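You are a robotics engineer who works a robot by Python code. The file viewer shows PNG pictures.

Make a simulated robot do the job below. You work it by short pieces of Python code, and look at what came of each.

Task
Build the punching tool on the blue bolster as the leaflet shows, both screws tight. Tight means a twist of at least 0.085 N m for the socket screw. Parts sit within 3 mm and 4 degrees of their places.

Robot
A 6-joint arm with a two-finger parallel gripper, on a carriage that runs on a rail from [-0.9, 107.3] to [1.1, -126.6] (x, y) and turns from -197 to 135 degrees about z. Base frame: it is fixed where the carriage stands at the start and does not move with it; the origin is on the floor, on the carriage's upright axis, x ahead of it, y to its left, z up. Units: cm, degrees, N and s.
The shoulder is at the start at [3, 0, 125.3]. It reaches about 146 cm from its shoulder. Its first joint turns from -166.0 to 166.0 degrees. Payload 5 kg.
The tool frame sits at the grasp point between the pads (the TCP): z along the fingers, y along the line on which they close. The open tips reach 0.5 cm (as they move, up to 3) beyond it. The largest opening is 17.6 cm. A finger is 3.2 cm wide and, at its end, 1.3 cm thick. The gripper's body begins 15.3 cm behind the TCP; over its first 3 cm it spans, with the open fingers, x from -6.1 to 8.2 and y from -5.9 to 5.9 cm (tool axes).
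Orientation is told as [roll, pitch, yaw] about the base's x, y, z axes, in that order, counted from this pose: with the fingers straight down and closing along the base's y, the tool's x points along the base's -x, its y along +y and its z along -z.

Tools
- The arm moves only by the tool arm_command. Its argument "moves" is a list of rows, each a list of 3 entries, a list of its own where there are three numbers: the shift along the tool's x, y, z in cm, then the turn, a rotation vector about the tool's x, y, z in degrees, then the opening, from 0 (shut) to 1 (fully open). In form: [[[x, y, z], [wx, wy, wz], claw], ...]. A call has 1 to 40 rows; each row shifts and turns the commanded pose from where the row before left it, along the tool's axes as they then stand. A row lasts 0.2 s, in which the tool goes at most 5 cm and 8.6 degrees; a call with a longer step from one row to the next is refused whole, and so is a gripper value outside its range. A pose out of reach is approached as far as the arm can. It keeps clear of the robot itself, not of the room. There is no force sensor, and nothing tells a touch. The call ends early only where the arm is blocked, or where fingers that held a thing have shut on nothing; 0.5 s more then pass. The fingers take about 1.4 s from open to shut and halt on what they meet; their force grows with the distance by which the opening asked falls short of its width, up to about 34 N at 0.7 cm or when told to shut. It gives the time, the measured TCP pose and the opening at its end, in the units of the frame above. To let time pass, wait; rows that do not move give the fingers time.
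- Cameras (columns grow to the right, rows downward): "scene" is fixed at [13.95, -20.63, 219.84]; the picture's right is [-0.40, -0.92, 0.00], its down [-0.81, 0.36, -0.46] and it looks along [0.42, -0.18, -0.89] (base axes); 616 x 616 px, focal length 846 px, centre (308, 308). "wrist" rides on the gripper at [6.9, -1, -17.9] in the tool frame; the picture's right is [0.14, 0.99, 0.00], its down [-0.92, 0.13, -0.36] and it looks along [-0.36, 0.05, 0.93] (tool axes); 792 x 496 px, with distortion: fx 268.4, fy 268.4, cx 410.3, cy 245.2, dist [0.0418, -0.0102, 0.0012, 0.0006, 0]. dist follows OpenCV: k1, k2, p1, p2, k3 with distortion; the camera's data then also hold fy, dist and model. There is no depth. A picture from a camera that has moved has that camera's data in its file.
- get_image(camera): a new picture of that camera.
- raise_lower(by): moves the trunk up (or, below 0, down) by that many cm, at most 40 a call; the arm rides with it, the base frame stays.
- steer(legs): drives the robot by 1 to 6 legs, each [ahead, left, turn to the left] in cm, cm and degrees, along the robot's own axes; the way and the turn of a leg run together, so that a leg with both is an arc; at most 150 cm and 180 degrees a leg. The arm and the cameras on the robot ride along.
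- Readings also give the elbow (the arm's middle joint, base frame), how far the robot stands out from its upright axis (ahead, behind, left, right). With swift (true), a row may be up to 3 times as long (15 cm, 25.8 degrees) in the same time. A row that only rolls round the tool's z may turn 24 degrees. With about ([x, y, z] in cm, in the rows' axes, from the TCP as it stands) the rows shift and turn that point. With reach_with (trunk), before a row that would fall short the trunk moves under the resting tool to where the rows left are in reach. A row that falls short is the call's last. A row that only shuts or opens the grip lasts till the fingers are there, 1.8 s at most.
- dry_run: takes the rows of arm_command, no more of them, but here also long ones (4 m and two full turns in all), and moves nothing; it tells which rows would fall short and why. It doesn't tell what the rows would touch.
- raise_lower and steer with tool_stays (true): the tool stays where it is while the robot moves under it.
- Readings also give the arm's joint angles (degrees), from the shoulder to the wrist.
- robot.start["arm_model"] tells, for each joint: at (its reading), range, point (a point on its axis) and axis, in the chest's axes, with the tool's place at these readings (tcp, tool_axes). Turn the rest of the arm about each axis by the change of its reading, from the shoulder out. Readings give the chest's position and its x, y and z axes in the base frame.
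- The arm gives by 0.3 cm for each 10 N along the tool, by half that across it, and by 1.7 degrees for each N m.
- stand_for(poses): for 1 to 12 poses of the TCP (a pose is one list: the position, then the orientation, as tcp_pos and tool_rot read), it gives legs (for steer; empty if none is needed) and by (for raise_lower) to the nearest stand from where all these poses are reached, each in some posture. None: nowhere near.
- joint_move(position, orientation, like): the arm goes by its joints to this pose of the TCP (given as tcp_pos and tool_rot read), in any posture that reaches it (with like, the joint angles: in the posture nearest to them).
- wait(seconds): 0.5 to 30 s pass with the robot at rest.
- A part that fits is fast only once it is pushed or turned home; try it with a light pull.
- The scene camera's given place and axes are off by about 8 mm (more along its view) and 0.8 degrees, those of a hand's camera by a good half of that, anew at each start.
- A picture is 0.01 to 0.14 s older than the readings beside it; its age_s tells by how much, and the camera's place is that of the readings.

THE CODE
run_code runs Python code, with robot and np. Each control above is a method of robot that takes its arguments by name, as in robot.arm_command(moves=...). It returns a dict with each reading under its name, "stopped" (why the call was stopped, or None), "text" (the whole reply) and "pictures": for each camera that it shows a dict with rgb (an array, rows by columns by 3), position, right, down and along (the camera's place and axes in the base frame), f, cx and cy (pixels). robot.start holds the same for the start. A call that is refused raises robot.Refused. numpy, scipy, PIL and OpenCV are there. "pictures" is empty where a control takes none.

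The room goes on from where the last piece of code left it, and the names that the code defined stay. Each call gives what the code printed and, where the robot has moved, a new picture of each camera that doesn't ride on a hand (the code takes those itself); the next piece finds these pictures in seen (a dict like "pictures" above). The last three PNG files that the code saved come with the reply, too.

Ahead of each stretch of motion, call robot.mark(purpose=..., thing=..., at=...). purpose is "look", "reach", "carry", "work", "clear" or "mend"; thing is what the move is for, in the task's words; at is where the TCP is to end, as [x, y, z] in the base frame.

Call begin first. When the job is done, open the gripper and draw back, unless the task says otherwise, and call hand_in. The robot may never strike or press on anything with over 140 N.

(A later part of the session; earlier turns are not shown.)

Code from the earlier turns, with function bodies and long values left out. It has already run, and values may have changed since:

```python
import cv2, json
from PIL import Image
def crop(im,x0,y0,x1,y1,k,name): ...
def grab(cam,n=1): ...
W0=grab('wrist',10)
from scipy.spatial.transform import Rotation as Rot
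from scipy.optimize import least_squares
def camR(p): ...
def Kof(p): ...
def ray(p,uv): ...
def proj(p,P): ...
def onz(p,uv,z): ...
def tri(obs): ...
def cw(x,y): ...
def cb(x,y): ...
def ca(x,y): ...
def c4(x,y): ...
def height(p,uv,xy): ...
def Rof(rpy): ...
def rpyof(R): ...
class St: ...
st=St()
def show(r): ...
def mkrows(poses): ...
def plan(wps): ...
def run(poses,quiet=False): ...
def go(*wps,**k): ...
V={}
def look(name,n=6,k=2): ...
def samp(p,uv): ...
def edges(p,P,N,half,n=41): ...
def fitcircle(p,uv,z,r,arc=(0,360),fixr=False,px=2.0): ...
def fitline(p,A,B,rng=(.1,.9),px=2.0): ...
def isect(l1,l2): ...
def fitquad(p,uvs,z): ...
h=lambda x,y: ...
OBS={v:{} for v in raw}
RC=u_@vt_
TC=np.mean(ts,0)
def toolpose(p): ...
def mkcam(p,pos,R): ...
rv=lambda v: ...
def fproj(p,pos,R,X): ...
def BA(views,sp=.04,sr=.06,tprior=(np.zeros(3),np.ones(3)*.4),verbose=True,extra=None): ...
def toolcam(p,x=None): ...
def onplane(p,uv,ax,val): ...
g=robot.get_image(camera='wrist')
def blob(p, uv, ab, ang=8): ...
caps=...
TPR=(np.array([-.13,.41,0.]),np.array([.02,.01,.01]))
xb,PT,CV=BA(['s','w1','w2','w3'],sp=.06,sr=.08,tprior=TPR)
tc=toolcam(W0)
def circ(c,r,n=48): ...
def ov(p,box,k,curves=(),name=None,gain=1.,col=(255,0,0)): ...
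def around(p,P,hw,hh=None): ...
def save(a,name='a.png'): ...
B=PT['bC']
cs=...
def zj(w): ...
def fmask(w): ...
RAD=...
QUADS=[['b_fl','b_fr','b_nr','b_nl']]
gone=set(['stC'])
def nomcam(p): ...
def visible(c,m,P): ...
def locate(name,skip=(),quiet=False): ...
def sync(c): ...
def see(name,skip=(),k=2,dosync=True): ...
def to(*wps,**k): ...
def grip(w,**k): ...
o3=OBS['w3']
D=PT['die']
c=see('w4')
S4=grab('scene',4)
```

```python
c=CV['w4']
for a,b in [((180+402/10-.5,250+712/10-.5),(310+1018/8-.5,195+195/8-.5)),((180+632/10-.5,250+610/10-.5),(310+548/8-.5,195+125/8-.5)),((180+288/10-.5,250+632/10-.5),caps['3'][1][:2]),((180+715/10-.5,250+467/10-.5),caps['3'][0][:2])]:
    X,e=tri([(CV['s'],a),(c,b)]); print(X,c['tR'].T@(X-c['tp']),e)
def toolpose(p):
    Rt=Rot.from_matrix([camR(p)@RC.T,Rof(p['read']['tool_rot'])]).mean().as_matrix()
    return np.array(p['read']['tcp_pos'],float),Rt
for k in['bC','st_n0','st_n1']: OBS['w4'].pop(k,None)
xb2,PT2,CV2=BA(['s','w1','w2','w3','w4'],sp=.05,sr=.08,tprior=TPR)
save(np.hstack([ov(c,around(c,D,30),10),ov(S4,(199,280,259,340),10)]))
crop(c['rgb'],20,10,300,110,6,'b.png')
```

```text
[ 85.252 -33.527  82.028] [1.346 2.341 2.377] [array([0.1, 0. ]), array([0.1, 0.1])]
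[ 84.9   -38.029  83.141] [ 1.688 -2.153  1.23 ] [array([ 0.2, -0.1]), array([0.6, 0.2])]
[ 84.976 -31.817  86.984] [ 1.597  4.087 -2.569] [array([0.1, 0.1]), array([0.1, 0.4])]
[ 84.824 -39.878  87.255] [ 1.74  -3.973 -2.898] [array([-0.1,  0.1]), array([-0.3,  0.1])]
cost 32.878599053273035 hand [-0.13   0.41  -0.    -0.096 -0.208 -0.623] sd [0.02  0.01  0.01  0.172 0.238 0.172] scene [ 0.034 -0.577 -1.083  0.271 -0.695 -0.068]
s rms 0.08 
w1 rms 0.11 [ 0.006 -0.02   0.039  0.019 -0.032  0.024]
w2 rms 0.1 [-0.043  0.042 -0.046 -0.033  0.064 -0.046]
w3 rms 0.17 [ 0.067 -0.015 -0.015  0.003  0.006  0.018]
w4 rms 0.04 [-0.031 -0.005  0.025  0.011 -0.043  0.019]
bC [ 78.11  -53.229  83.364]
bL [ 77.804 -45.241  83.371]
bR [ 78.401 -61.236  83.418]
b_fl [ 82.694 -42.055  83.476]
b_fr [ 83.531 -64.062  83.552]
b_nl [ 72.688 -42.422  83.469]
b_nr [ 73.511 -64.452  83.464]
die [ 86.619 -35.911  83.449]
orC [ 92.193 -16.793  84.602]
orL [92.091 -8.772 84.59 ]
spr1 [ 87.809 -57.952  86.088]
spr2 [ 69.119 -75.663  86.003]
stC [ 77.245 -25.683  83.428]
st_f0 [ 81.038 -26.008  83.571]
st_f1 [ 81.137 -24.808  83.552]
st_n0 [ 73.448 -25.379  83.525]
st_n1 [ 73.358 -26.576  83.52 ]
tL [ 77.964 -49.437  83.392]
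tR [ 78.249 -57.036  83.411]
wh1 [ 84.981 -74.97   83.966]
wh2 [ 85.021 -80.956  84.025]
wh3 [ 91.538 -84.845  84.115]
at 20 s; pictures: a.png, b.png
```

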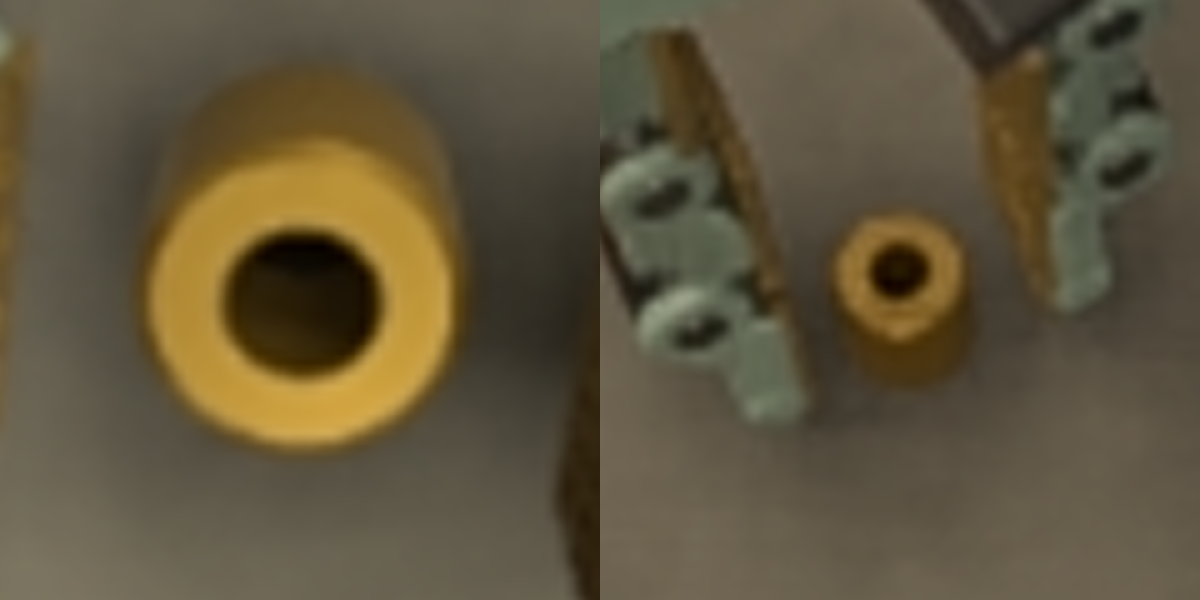

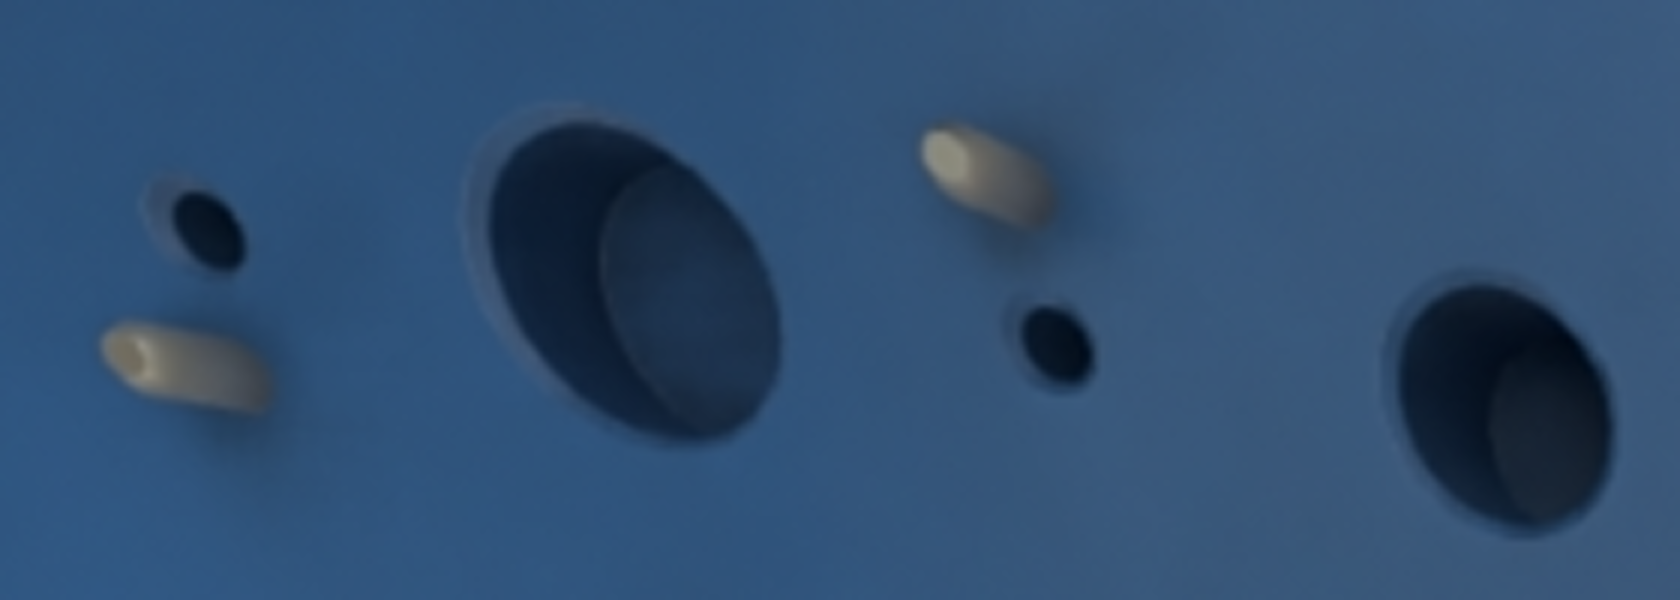

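```python
padc=[((150+985/8-.5,180+198/8-.5),-8.795),((150+998/8-.5,180+565/8-.5),-8.795),((500+293/8-.5,220+175/8-.5),8.795),((500+181/8-.5,220+502/8-.5),8.795)]
I3=mkcam(W0,np.zeros(3),np.eye(3))
capr=np.array([ray(I3,c[:2])[1] for k in caps for c in caps[k]]); padr=np.array([ray(I3,u)[1] for u,y in padc]); pady=np.array([y for u,y in padc])
def fing(x,P):
    o=TC+x[:3];R=rv(x[3:6])@RC; r=capr@R.T; X=o+r*((1.65-o[0])/r[:,:1]); r=padr@R.T; Y=o+r*((pady-o[1])/r[:,1])[:,None]
    lev=[(P[k][2]-P['b_fl'][2])/.03 for k in('b_fr','b_nr','b_nl') if k in P]
    return np.r_[(X[::2,1]+X[1::2,1])/2/.02,(X[::2,2]-X[1::2,2])/.05,Y[:,0].mean()/.05,lev]
TPR=(np.zeros(3),np.array([.5,.5,.005]))
xb,PTn,CVn=BA(['s','w1','w2','w3','w4'],sp=.05,sr=.08,tprior=TPR,extra=fing)
PT.update(PTn);CV.update(CVn); PT['orR']=onz(CV['s'],OBS['s']['orR'],PT['orC'][2])
o4=OBS['w4'];c=locate('w4');OBS['w4']=o4
grip(1.6)
st.op[:]=0;st.oe[:]=0
B=PT['bC']
robot.mark(purpose='carry',thing='brass die',at=[B[0],B[1],85.6])
r=to(([86.4,-36.4,89],0,None,2.5),([85,-39.5,90.5],0,None,4),([B[0]+.5,B[1]+1.2,90],0,None,4),([B[0],B[1],88.7],0,None,2),([B[0],B[1],87.5],0,None,1.2))
gone.add('die')
c=see('w5',skip=['bC'])
ov(c,(340,180,470,290),10,[circ(B,1.27)],'a.png');
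```

```text
cost 34.85077268393962 hand [-0.124  0.373 -0.    -0.23   0.03  -0.421] sd [0.062 0.026 0.005 0.07  0.126 0.039] scene [ 0.466 -0.637 -0.837  0.391 -0.5   -0.264]
s rms 0.08 
w1 rms 0.12 [-0.002 -0.011  0.043  0.019 -0.03   0.031]
w2 rms 0.1 [-0.06   0.046 -0.051 -0.03   0.061 -0.035]
w3 rms 0.17 [ 0.091 -0.025 -0.014 -0.007  0.011  0.026]
w4 rms 0.04 [-0.031 -0.008  0.023  0.003 -0.041  0.022]
bC [ 77.967 -53.219  83.332]
bL [ 77.689 -45.23   83.357]
bR [ 78.231 -61.226  83.369]
b_fl [ 82.589 -42.059  83.456]
b_fr [ 83.353 -64.075  83.47 ]
b_nl [ 72.581 -42.394  83.469]
b_nr [ 73.332 -64.42   83.436]
die [ 86.537 -35.929  83.42 ]
orC [ 92.181 -16.834  84.593]
orL [92.106 -8.813 84.599]
spr1 [ 87.662 -57.982  86.005]
spr2 [ 68.912 -75.627  85.956]
stC [ 77.197 -25.671  83.462]
st_f0 [ 80.99  -26.008  83.588]
st_f1 [ 81.093 -24.808  83.571]
st_n0 [ 73.402 -25.353  83.573]
st_n1 [ 73.308 -26.549  83.566]
tL [ 77.834 -49.426  83.37 ]
tR [ 78.094 -57.026  83.37 ]
wh1 [ 84.767 -74.982  83.859]
wh2 [ 84.787 -80.97   83.9  ]
wh3 [ 91.33  -84.912  83.9  ]
w4 tool [ 86.55  -35.917  84.383] [ 0.409 -0.274 -0.051] corr [-0.03  -0.007  0.023  0.006 -0.035  0.026] {'bL': 0.03, 'bC': 0.83, 'tL': 0.07, 'tR': 0.05, 'die': 0.02, 'st_f0': 0.07, 'st_f1': 0.07, 'st_n0': 0.54, 'st_n1': 1.04, 'spr1': 0.11, 'orC': 0.04, 'orL': 0.05, 'b_fl': 0.1}
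t 21.1 pos [86.56, -35.92, 84.37] rot [0.4, -0.3, -0.1] w 2.47 j [-16.4, 58.6, 0.0, 89.6, 0.6, 31.4, 15.8] stop None | cmd [ 86.585 -35.95   84.33 ] [ 0.597 -0.183  0.046] err [-0.025  0.03   0.04 ]
STOPPED t: 23.9
tcp_pos: [77.87, -53.08, 87.79]
tool_rot: [-0.1, -0.1, -0.1]
gripper_width: 1.65
joint angles: [-5.7, 50.6, 0.0, 107.6, -0.6, 21.8, 6.2]
elbow: [56.36, -55.54, 163.14]
joints allow a turn about the tool's z of: [160.0, -180.0]
trunk travel left (down, up): [-22.0, 13.0]
robot x, y, heading: [0.29, -60.32, 0.1]
stands out: [83.5, 24.7, 190.8, 89.5]
chest position: [0.41, -60.24, 125.26]
chest axes: [[1.0, -0.0023, 0.0], [0.0023, 1.0, 0.0], [0.0, 0.0, 1.0]]
stopped in row 9: the held thing left the tool; the commanded pose is now the measured one
t 23.9 pos [77.87, -53.08, 87.79] rot [-0.1, -0.1, -0.1] w 1.65 j [-5.7, 50.6, 0.0, 107.6, -0.6, 21.8, 6.2] stop stopped in row 9: the held thing left the tool; the commanded pose is now the measured one | cmd [ 77.87 -53.08  87.79] [-0.1 -0.1 -0.1] err [0. 0. 0.]
w5 tool [ 77.867 -53.156  87.73 ] [-0.199 -0.061  0.003] corr [-0.003 -0.076 -0.06   0.001 -0.003  0.071] {'bL': 0.13, 'bR': 0.1, 'st_f0': 0.09, 'st_f1': 0.2, 'st_n0': 0.11, 'st_n1': 0.05, 'spr2': 0.05, 'orC': 0.16, 'wh1': 0.31, 'wh2': 0.15, 'wh3': 0.08, 'b_nr': 0.07, 'b_nl': 0.16}
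at 24 s; pictures: scene, w.png, a.png
```

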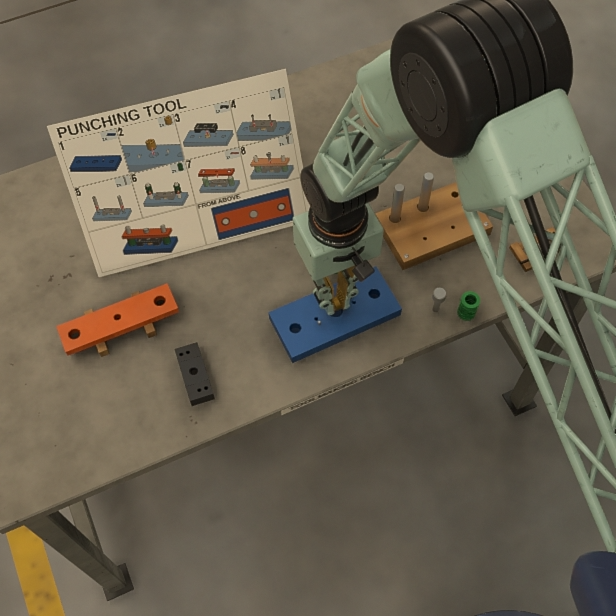

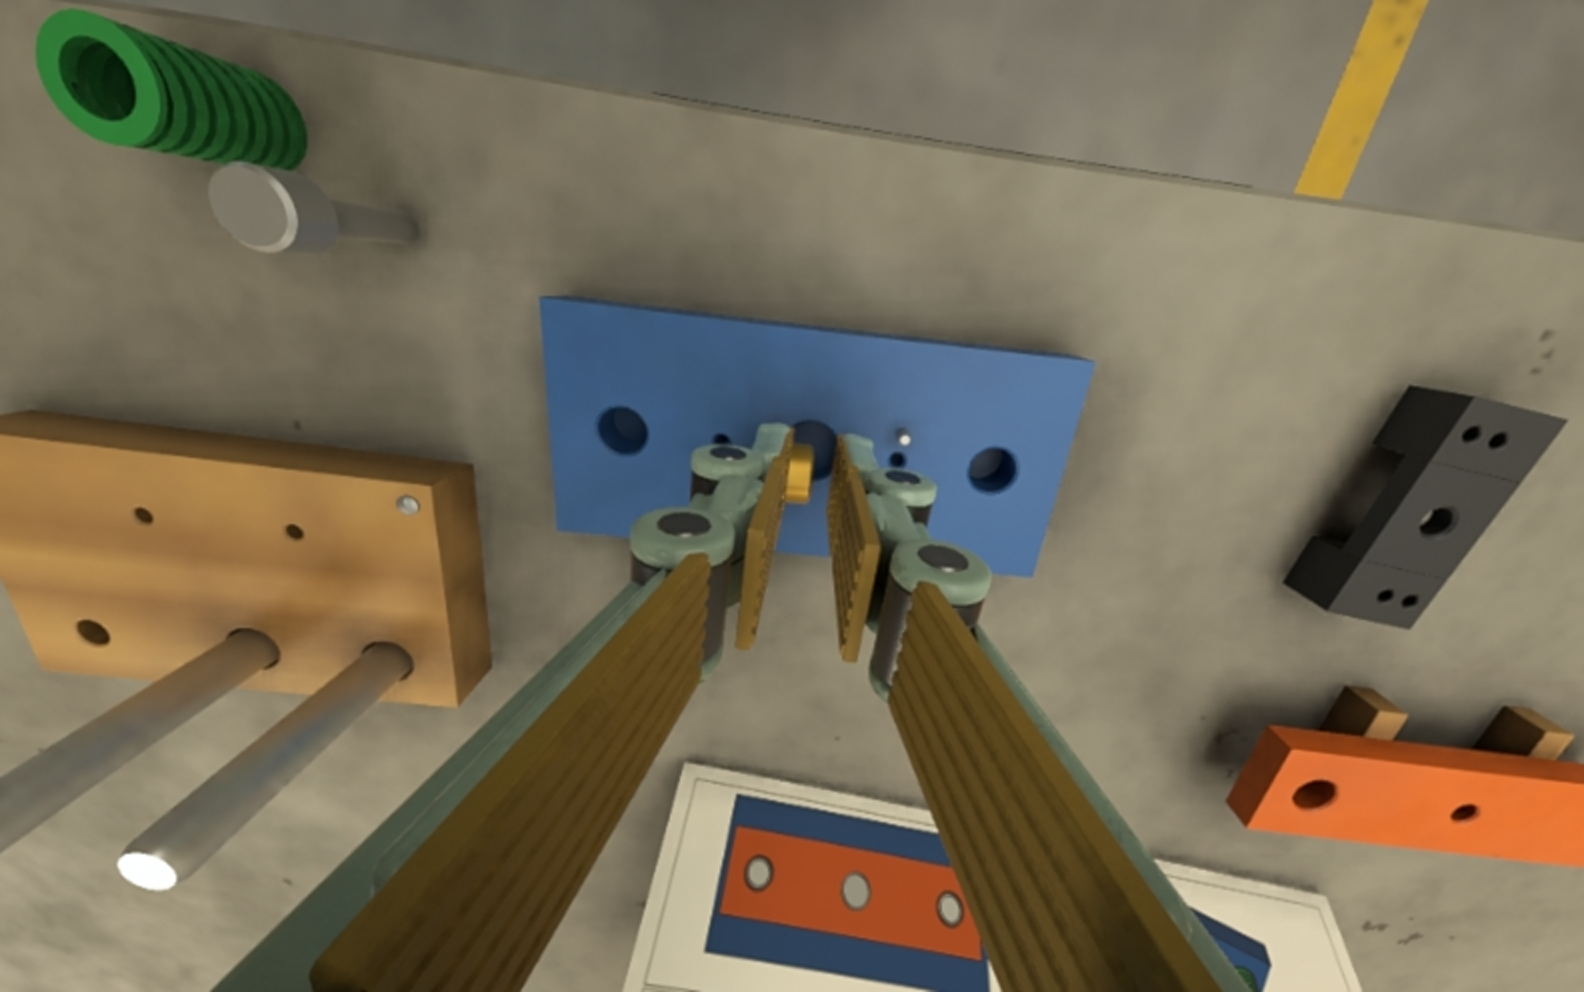

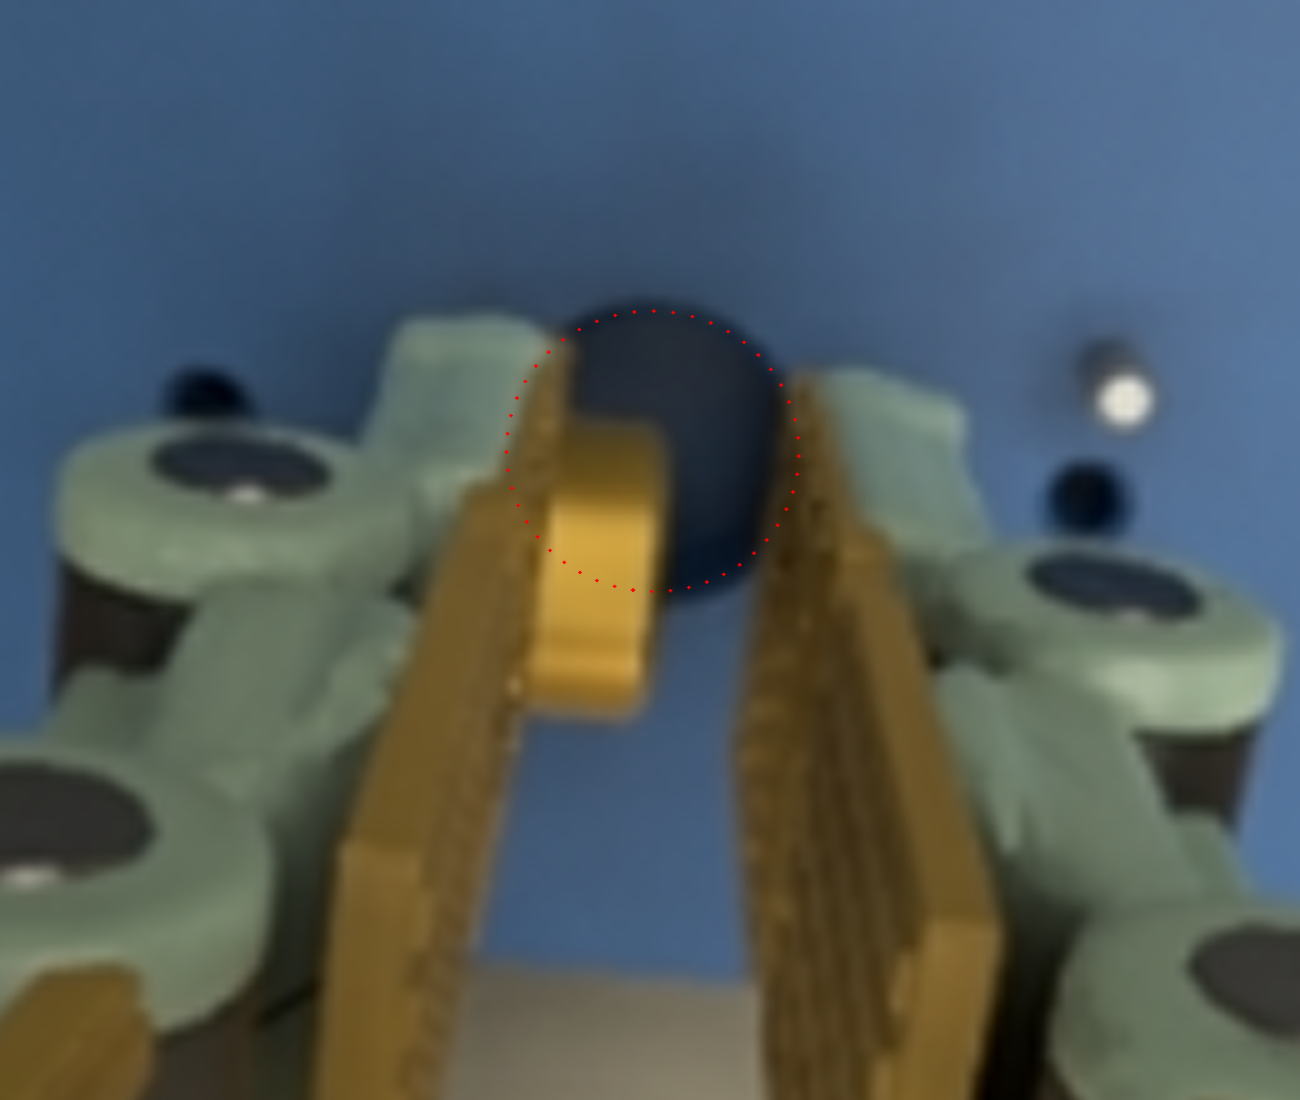

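```python
S5=grab('scene',8); cs5=mkcam(S5,CV['s']['position'],camR(CV['s']))
ov(cs5,(295,255,385,335),14,[circ(B,1.27)],'a.png',gain=1.4)
c5=[blob(V['w5'],h(728,453),(9.3,3.3),3),blob(V['w5'],h(903,478),(8.8,3.3),12),blob(V['w5'],h(684,524),(14,5.5),3),blob(V['w5'],h(943,558),(13,5.5),15)]
tc=toolcam(W0)
for q in c5: print(q,onplane(tc,q[:2],0,1.65))
for q in caps['3']: print(q,onplane(tc,q[:2],0,1.65))
f10=lambda x,y:(340+x/10-.45,180+y/10-.45)
print('tips',onplane(tc,f10(575,335),0,1.6),onplane(tc,f10(790,372),0,1.6),onplane(tc,f10(400,318),0,1.6),onplane(tc,f10(962,405),0,1.6))
for uv in[f10(668,425),f10(640,718),f10(570,422),f10(530,710)]: print(onz(c,uv,84.65))
ov(c,(380,205,430,260),22,[],'b.png',gain=1.5);
```

```text
[363.565 226.261   9.08    3.113   5.865] [ 1.65  -2.643 -2.754]
[450.945 238.285   8.884   2.936  10.764] [ 1.65   2.623 -2.753]
[341.588 261.791  13.376   6.088   1.954] [ 1.65  -2.762 -7.776]
[471.128 278.687  13.056   5.789  15.675] [ 1.65   2.752 -7.785]
[340.171 222.185   9.312   3.125   4.15 ] [ 1.65  -4.051 -2.597]
[473.374 240.583   8.997   2.957  12.824] [ 1.65   4.035 -2.604]
[308.32  256.082  13.915   5.845  -0.626] [ 1.65  -4.168 -7.639]
[502.38  281.135  13.235   5.363  17.416] [ 1.65   4.17  -7.622]
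tips [ 1.6   -0.823  1.556] [1.6   0.794 1.367] [ 1.6   -2.109  1.332] [1.6   2.067 1.119]
[ 77.305 -53.158  84.65 ]
[ 79.899 -53.032  84.65 ]
[ 77.396 -53.95   84.65 ]
[ 79.961 -53.965  84.65 ]
at 24 s; pictures: a.png, b.png
```

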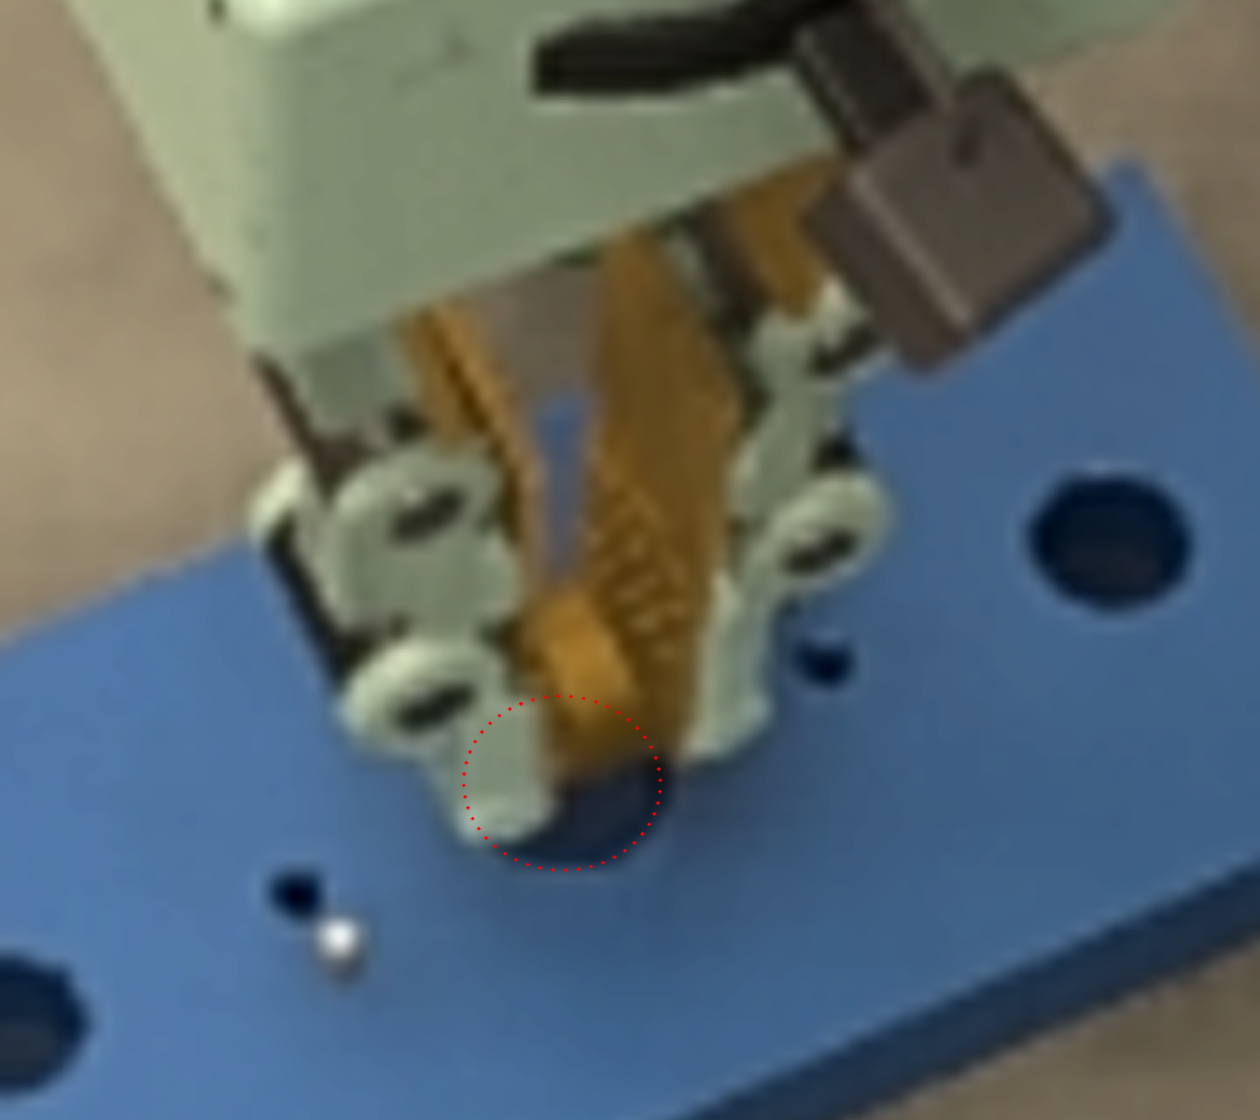

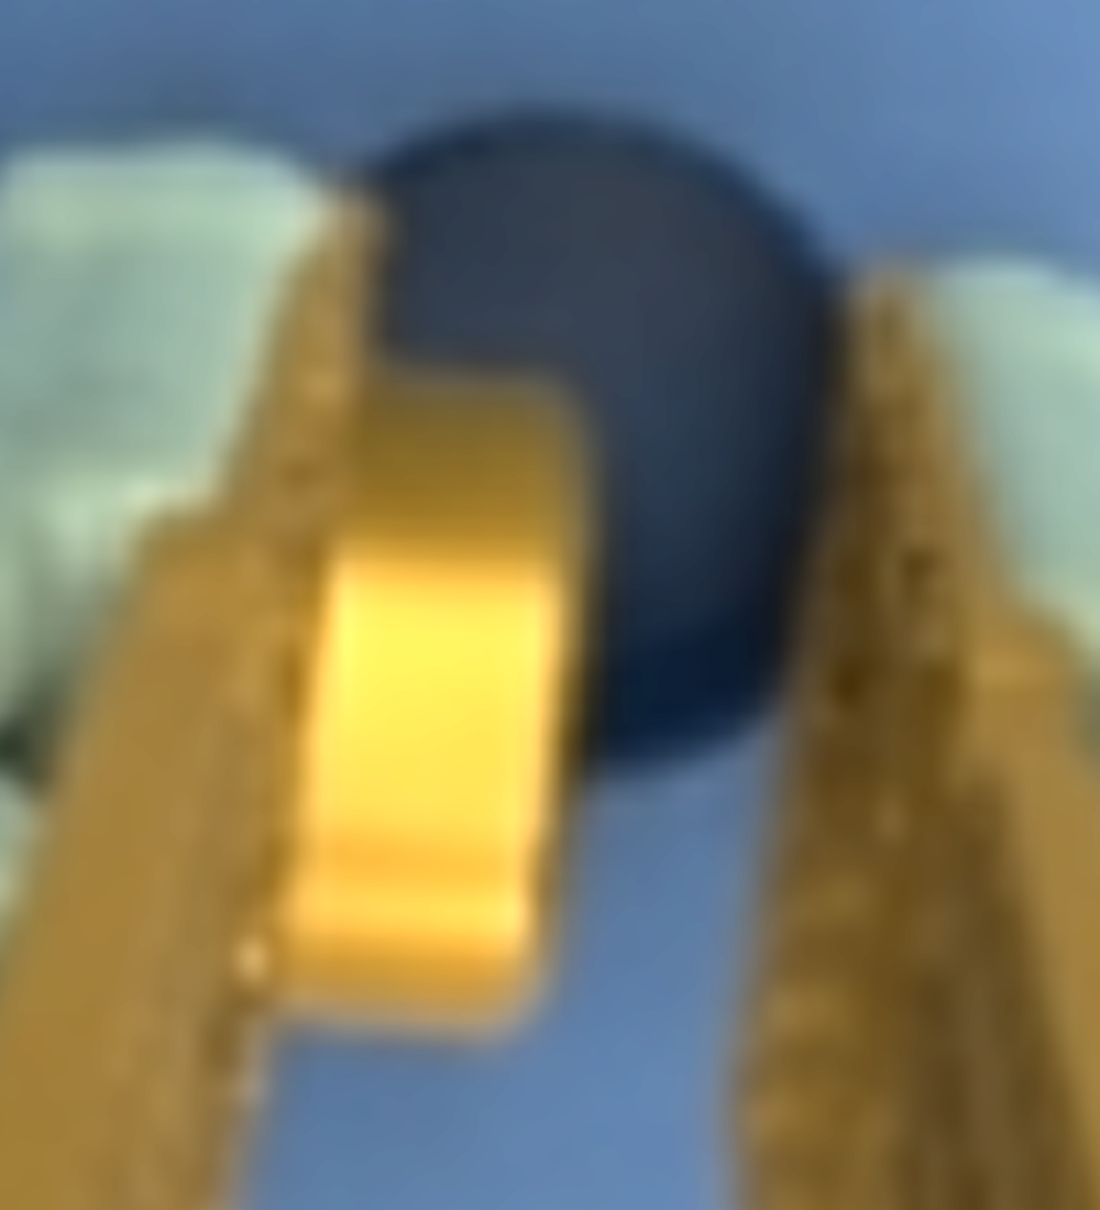

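```python
robot.mark(purpose='mend',thing='brass die',at=[78.6,-52,91])
st.op[:]=0;st.oe[:]=0
go((st.p+[0,0,1.5],None,None,.75),([78,-53,91],-10,None,2),([78.6,-50,91],-90,5,2))
c=see('w6',skip=['bC'])
S6=grab('scene',8); cs6=mkcam(S6,CV['s']['position'],camR(CV['s']))
Dl=np.array([78.6,-54.3,84.7])
save(np.hstack([ov(c,around(c,Dl,32),13),ov(cs6,around(cs6,Dl,16),26,gain=1.3)]))
```

```text
t 27.3 pos [78.57, -50.02, 90.99] rot [-0.2, -0.2, -90.0] w 5.05 j [-8.0, 48.7, 0.0, 106.0, -0.4, 25.6, 98.3] stop None | cmd [ 78.6 -50.   91. ] [  0.   0. -90.] err [-0.03 -0.02 -0.01]
w6 tool [ 78.655 -49.985  90.962] [ -0.203  -0.101 -89.999] corr [ 0.085  0.035 -0.028  0.062 -0.015  0.057] {'bR': 0.09, 'tL': 0.22, 'tR': 0.13, 'wh1': 0.31, 'wh2': 0.09, 'wh3': 0.03, 'b_fl': 0.08, 'b_fr': 0.25, 'b_nl': 0.26}
at 27 s; pictures: scene, w.png, a.png
```

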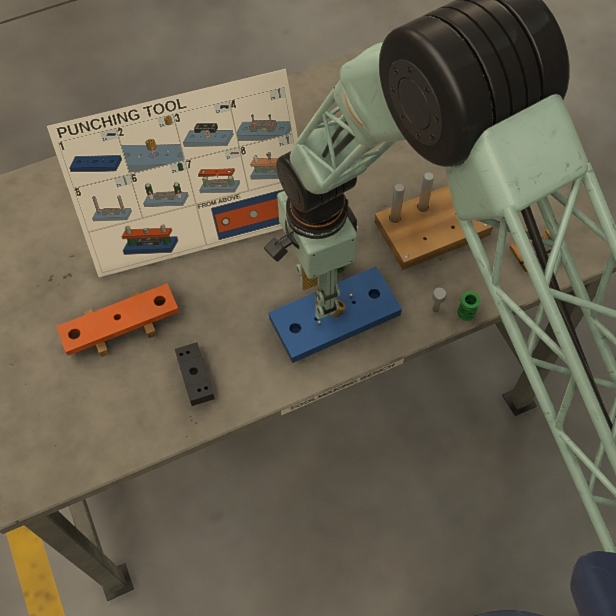

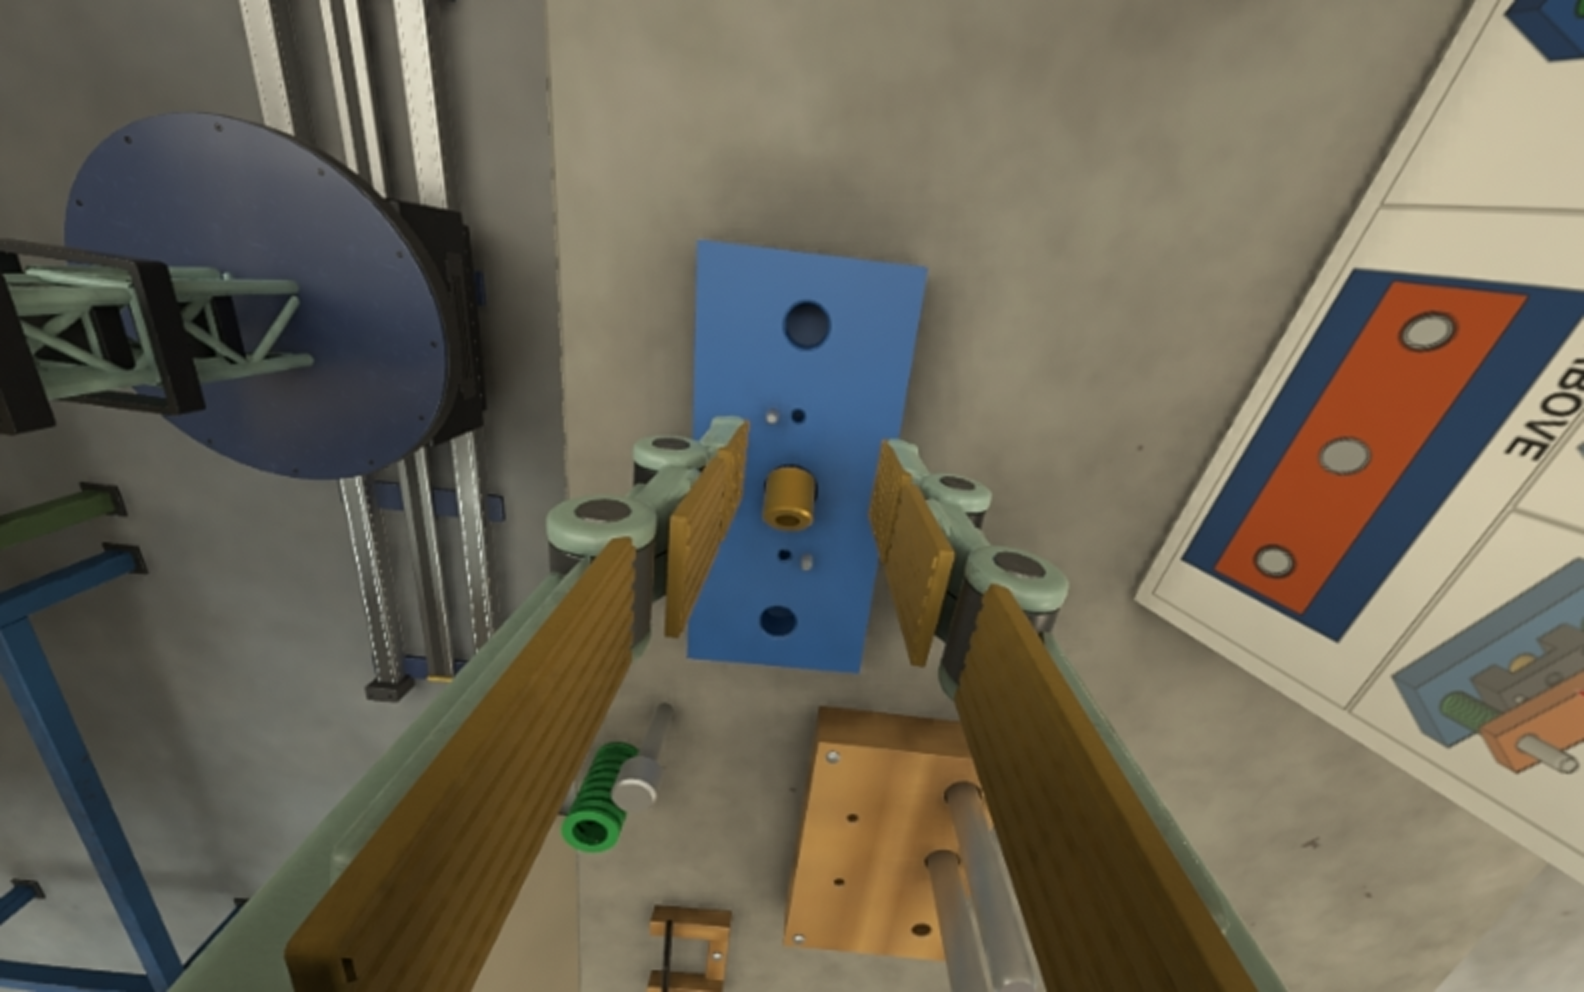

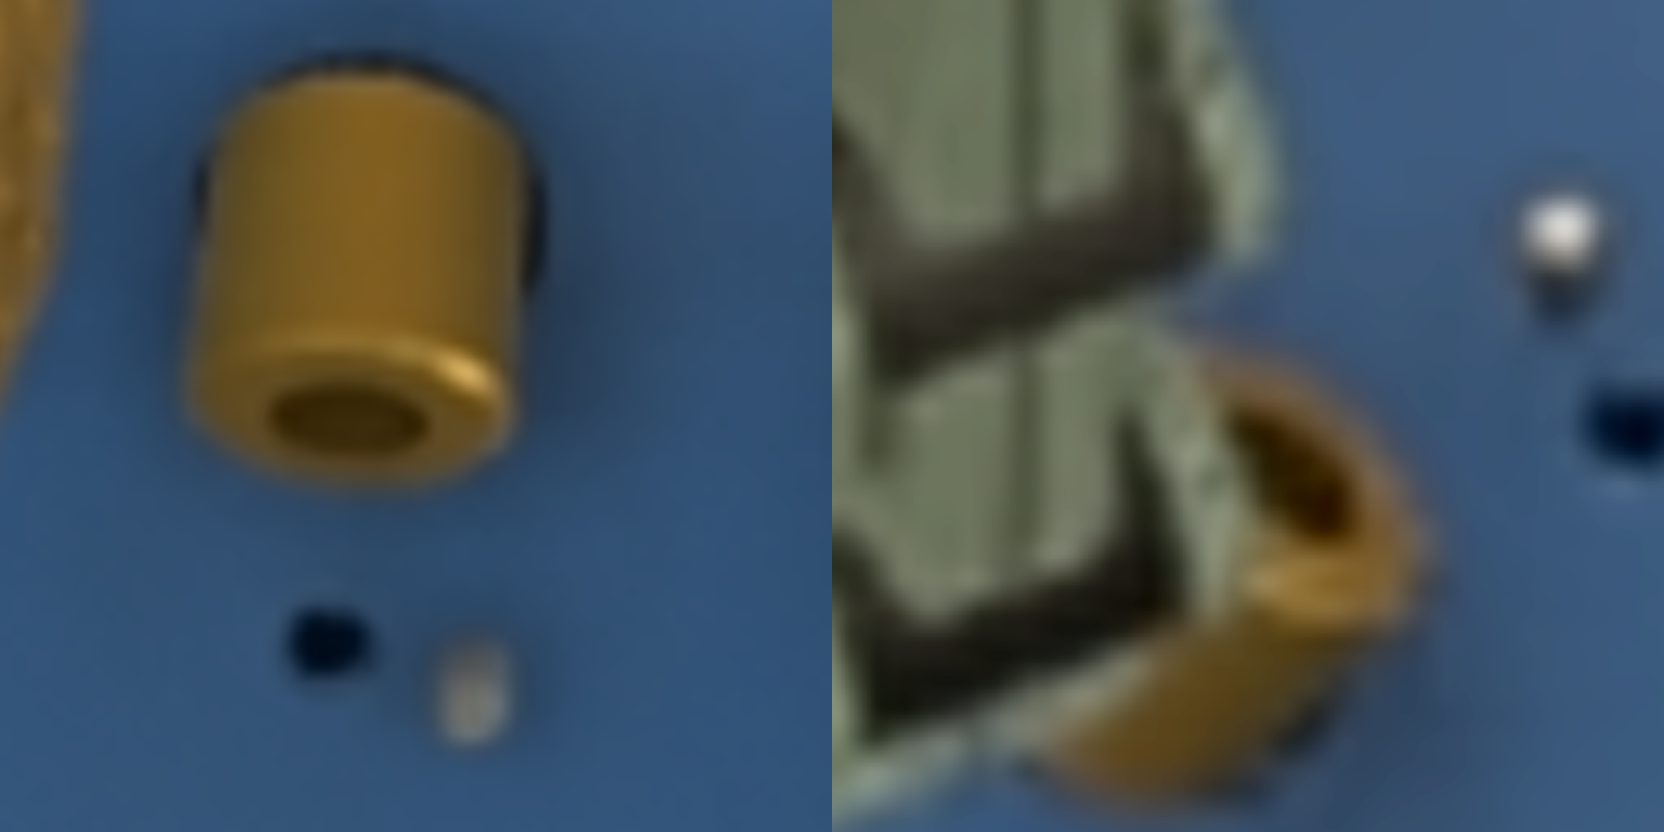

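```python
xb,PTn,CVn=BA(['s','w1','w2','w3','w4','w5','w6'],sp=.05,sr=.08,tprior=TPR,extra=fing)
PT.update(PTn);CV.update(CVn); c=locate('w6',skip=['bC']); B=PT['bC']
def scam(n=8):
    return mkcam(grab('scene',n),CV['s']['position'],camR(CV['s']))
cs6=mkcam(S6,CV['s']['position'],camR(CV['s']))
def circ3(c,a,r,n=48):
    a=np.array(a,float);a/=np.linalg.norm(a);u=np.cross(a,[0,1,0] if abs(a[0])>.9 else [1,0,0]);u/=np.linalg.norm(u);v=np.cross(a,u)
    th=np.linspace(0,2*np.pi,n+1)[:,None]; return np.array(c)+r*(np.cos(th)*u+np.sin(th)*v)
bx=around(c,Dl,32); print(bx)
bx=(363,222); 
ov(c,(370,225,420,275),20,[],'b.png',gain=1.5)
c4_=CV['w4']; D=PT['die']
print(fitcircle(c4_,proj(c4_,D)[0],83.45,1.15))
cs=[circ([D[0],D[1],83.35],1.25),circ([D[0],D[1],81.15],1.25),circ([D[0],D[1],81.05],.575)]
save(np.hstack([ov(CV[v],around(CV[v],D-[0,0,1.2],24),11,cs,gain=1.5) for v in['w2','w3','w4']]))
```

```text
cost 42.18741951126043 hand [-0.112  0.37  -0.    -0.235  0.103 -0.419] sd [0.046 0.022 0.005 0.056 0.093 0.036] scene [ 0.721 -0.644 -0.835  0.397 -0.402 -0.287]
s rms 0.09 
w1 rms 0.13 [ 0.01   0.014  0.047  0.033 -0.047  0.016]
w2 rms 0.1 [-0.061  0.064 -0.035 -0.036  0.071 -0.058]
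w3 rms 0.17 [ 0.085 -0.022 -0.009 -0.015  0.021  0.007]
w4 rms 0.05 [-0.047 -0.005  0.033 -0.005 -0.038  0.003]
w5 rms 0.04 [-0.016 -0.058 -0.035 -0.007 -0.019  0.047]
w6 rms 0.09 [ 0.028  0.009  0.002  0.012 -0.018  0.018]
bC [ 77.91  -53.201  83.362]
bL [ 77.636 -45.222  83.38 ]
bR [ 78.172 -61.201  83.403]
b_fl [ 82.531 -42.049  83.491]
b_fr [ 83.283 -64.042  83.497]
b_nl [ 72.532 -42.385  83.514]
b_nr [ 73.274 -64.391  83.473]
die [ 86.478 -35.93   83.44 ]
orC [ 92.118 -16.861  84.609]
orL [92.05  -8.848 84.613]
spr1 [ 87.599 -57.964  86.019]
spr2 [ 68.858 -75.576  86.011]
stC [ 77.151 -25.682  83.5  ]
st_f0 [ 80.941 -26.017  83.614]
st_f1 [ 81.041 -24.829  83.621]
st_n0 [ 73.362 -25.36   83.611]
st_n1 [ 73.265 -26.556  83.608]
tL [ 77.779 -49.405  83.407]
tR [ 78.033 -57.006  83.399]
wh1 [ 84.651 -74.921  83.94 ]
wh2 [ 84.707 -80.92   83.931]
wh3 [ 91.221 -84.841  83.951]
w6 tool [ 78.598 -50.011  90.992] [ -0.203  -0.151 -90.038] corr [ 0.028  0.009  0.002  0.012 -0.015  0.018] {'bR': 0.09, 'tL': 0.17, 'tR': 0.16, 'wh1': 0.06, 'wh2': 0.03, 'wh3': 0.02, 'b_fl': 0.1, 'b_fr': 0.16, 'b_nl': 0.17}
(np.float64(368.0), np.float64(228.0), np.float64(432.0), np.float64(292.0))
(array([404.671, 236.925]), np.float64(1.1263136515693664), np.float64(0.07242299413739739), array([ 86.47 , -35.932,  83.45 ]))
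at 27 s; pictures: b.png, a.png
```

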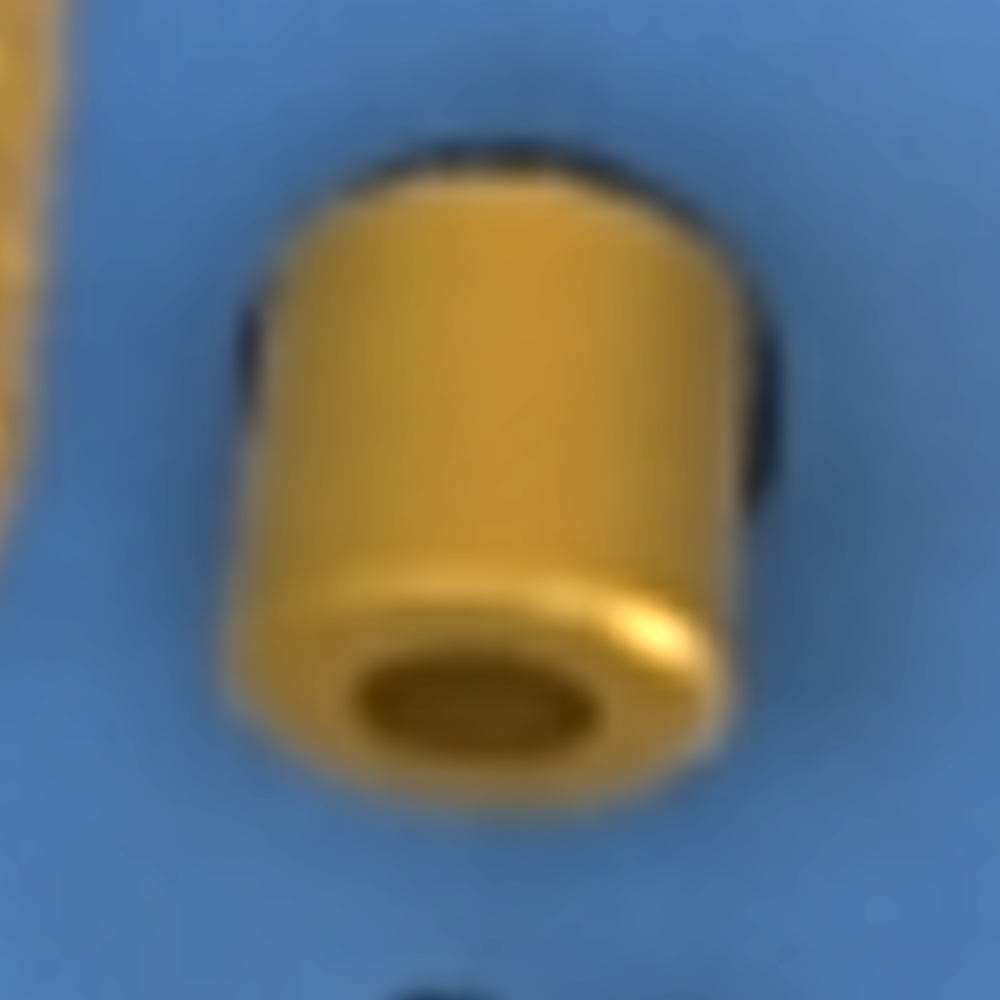

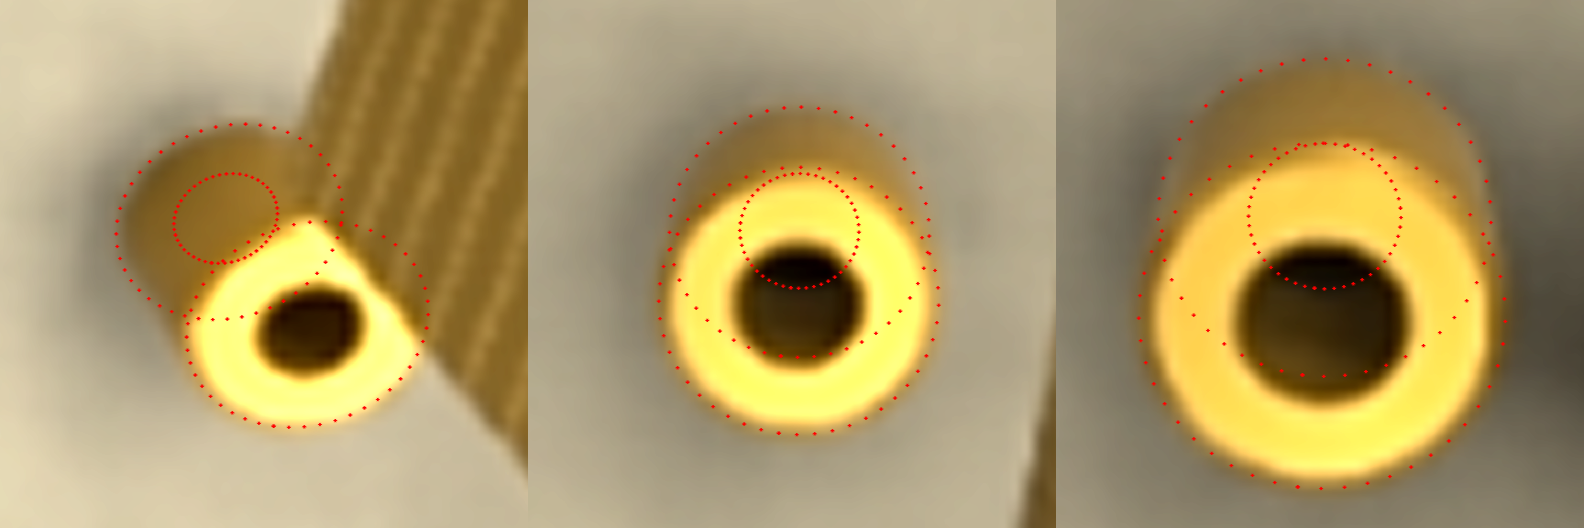

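```python
e=blob(V['w6'],(370+477/20-.5,225+706/20-.5),(6.2,2.8),3); print(e, np.degrees(np.arccos(e[3]/e[2])))
bs=around(cs6,Dl,16)
Tt,er=tri([(c,e[:2]),(cs6,(bs[0]+(1287-832)/26-.5,bs[1]+472/26-.5))]); print(Tt,er)
ims=[]
for tilt,zt in[(40,85.3),(44,85.2),(48,85.1)]:
    T=onz(c,e[:2],zt); az=np.radians(2); a=np.array([np.sin(np.radians(tilt))*np.sin(az),-np.sin(np.radians(tilt)),np.cos(np.radians(tilt))]); print(T,T-2.4*a)
    cs=[circ3(T,a,.575),circ3(T-.13*a,a,1.25),circ3(T-2.27*a,a,1.25)]
    ims.append(np.vstack([ov(c,(375,229,415,269),13,cs,gain=1.4),ov(cs6,around(cs6,Tt-[0,-.6,.6],10),26,cs,gain=1.4)]))
save(np.hstack(ims))
```

```text
[393.328 259.873   6.061   2.763   4.161] 62.8748468017709
[ 77.955 -54.235  85.077] [array([0. , 0.1]), array([-0.,  0.])]
[ 77.951 -54.121  85.3  ] [ 77.897 -52.578  83.461]
[ 77.951 -54.167  85.2  ] [ 77.893 -52.5    83.474]
[ 77.951 -54.213  85.1  ] [ 77.888 -52.43   83.494]
at 27 s; pictures: a.png
```

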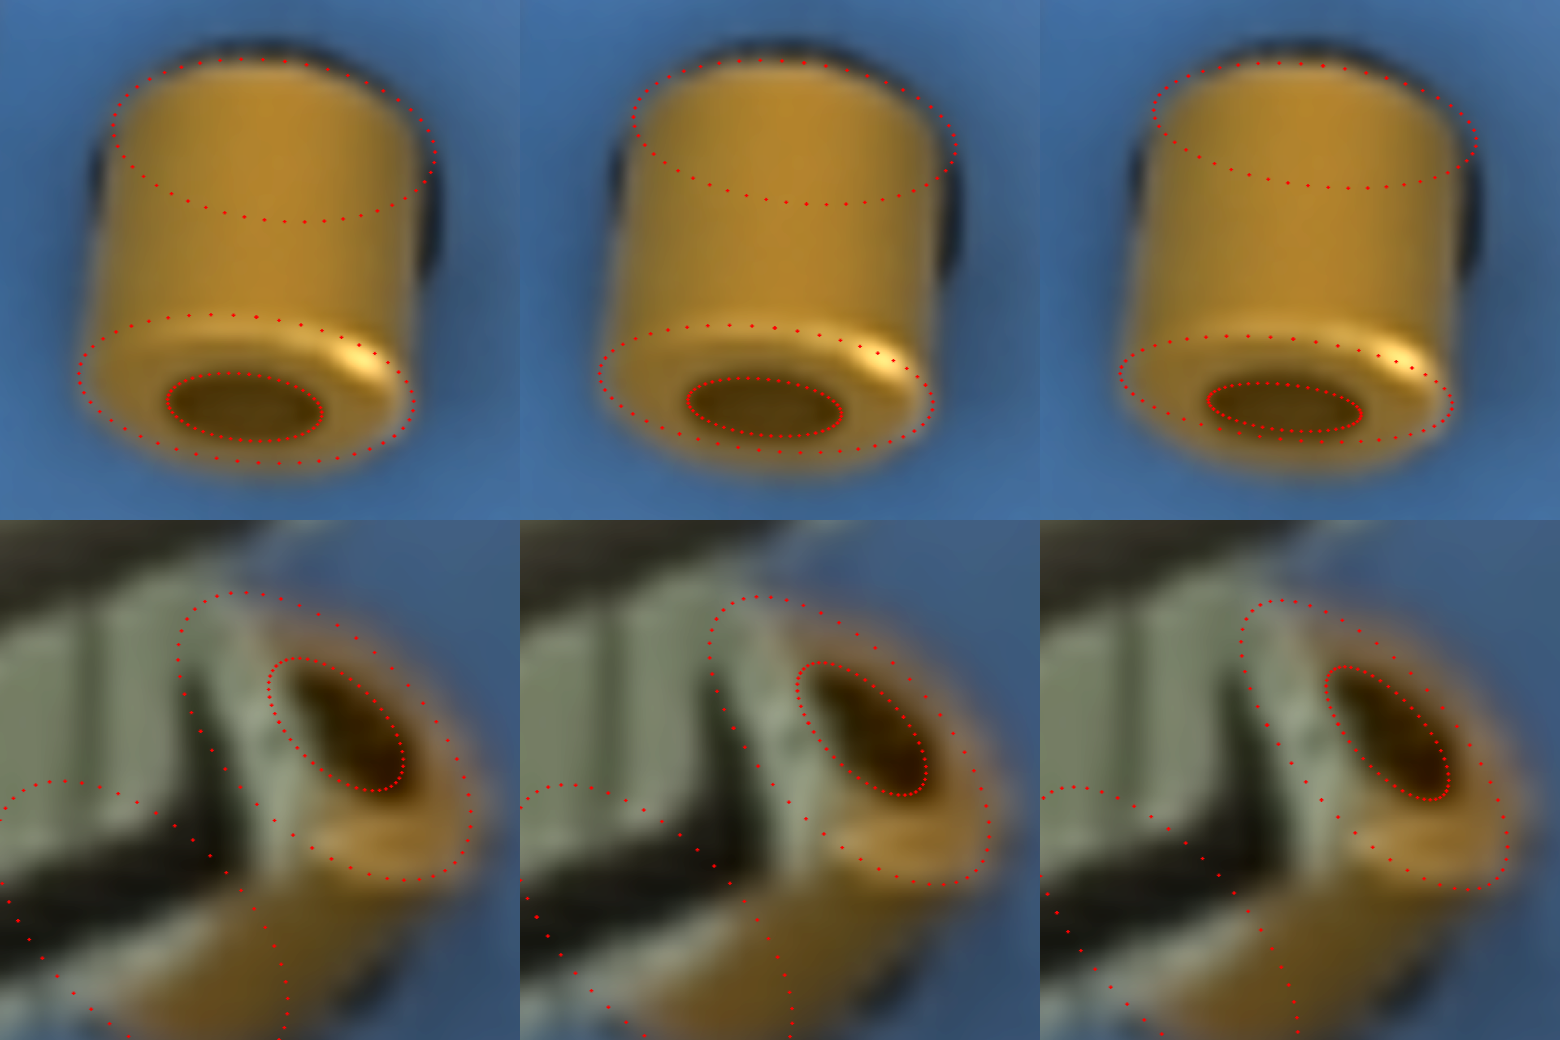

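```python
T=np.array([77.95,-54.22,85.1]); e35=[0,35,-88]; Rg=Rof(e35)
Pg=T-Rg@np.array([-.9,0,.38]); print(Pg)
st.op[:]=0;st.oe[:]=0
robot.mark(purpose='mend',thing='brass die',at=list(Pg))
ps=plan([(Pg-3.5*Rg[:,2],e35,4.2,2)])
print(robot.dry_run(moves=mkrows(ps))['text'])
run(ps)
c=see('w7',skip=['bC'])
ov(c,around(c,T,50),10,[circ3(T,Rg[:,2],.575)],'a.png');
```

```text
[ 77.932 -53.701  85.927]
every row is in reach
t 29.0 pos [78.02, -55.86, 88.69] rot [-0.2, 34.8, -88.0] w 4.23 j [10.8, 55.4, 0.0, 104.1, 53.6, 43.7, 29.8] stop None | cmd [ 78.002 -55.707  88.795] [  0.  35. -88.] err [ 0.018 -0.153 -0.105]
w7 tool [ 78.051 -55.797  88.8  ] [ -0.212  35.042 -88.118] corr [ 0.031  0.063  0.11   0.15   0.019 -0.085] {'st_f0': 0.15, 'b_fl': 0.27, 'b_nl': 0.54}
at 29 s; pictures: scene, w.png, a.png
```

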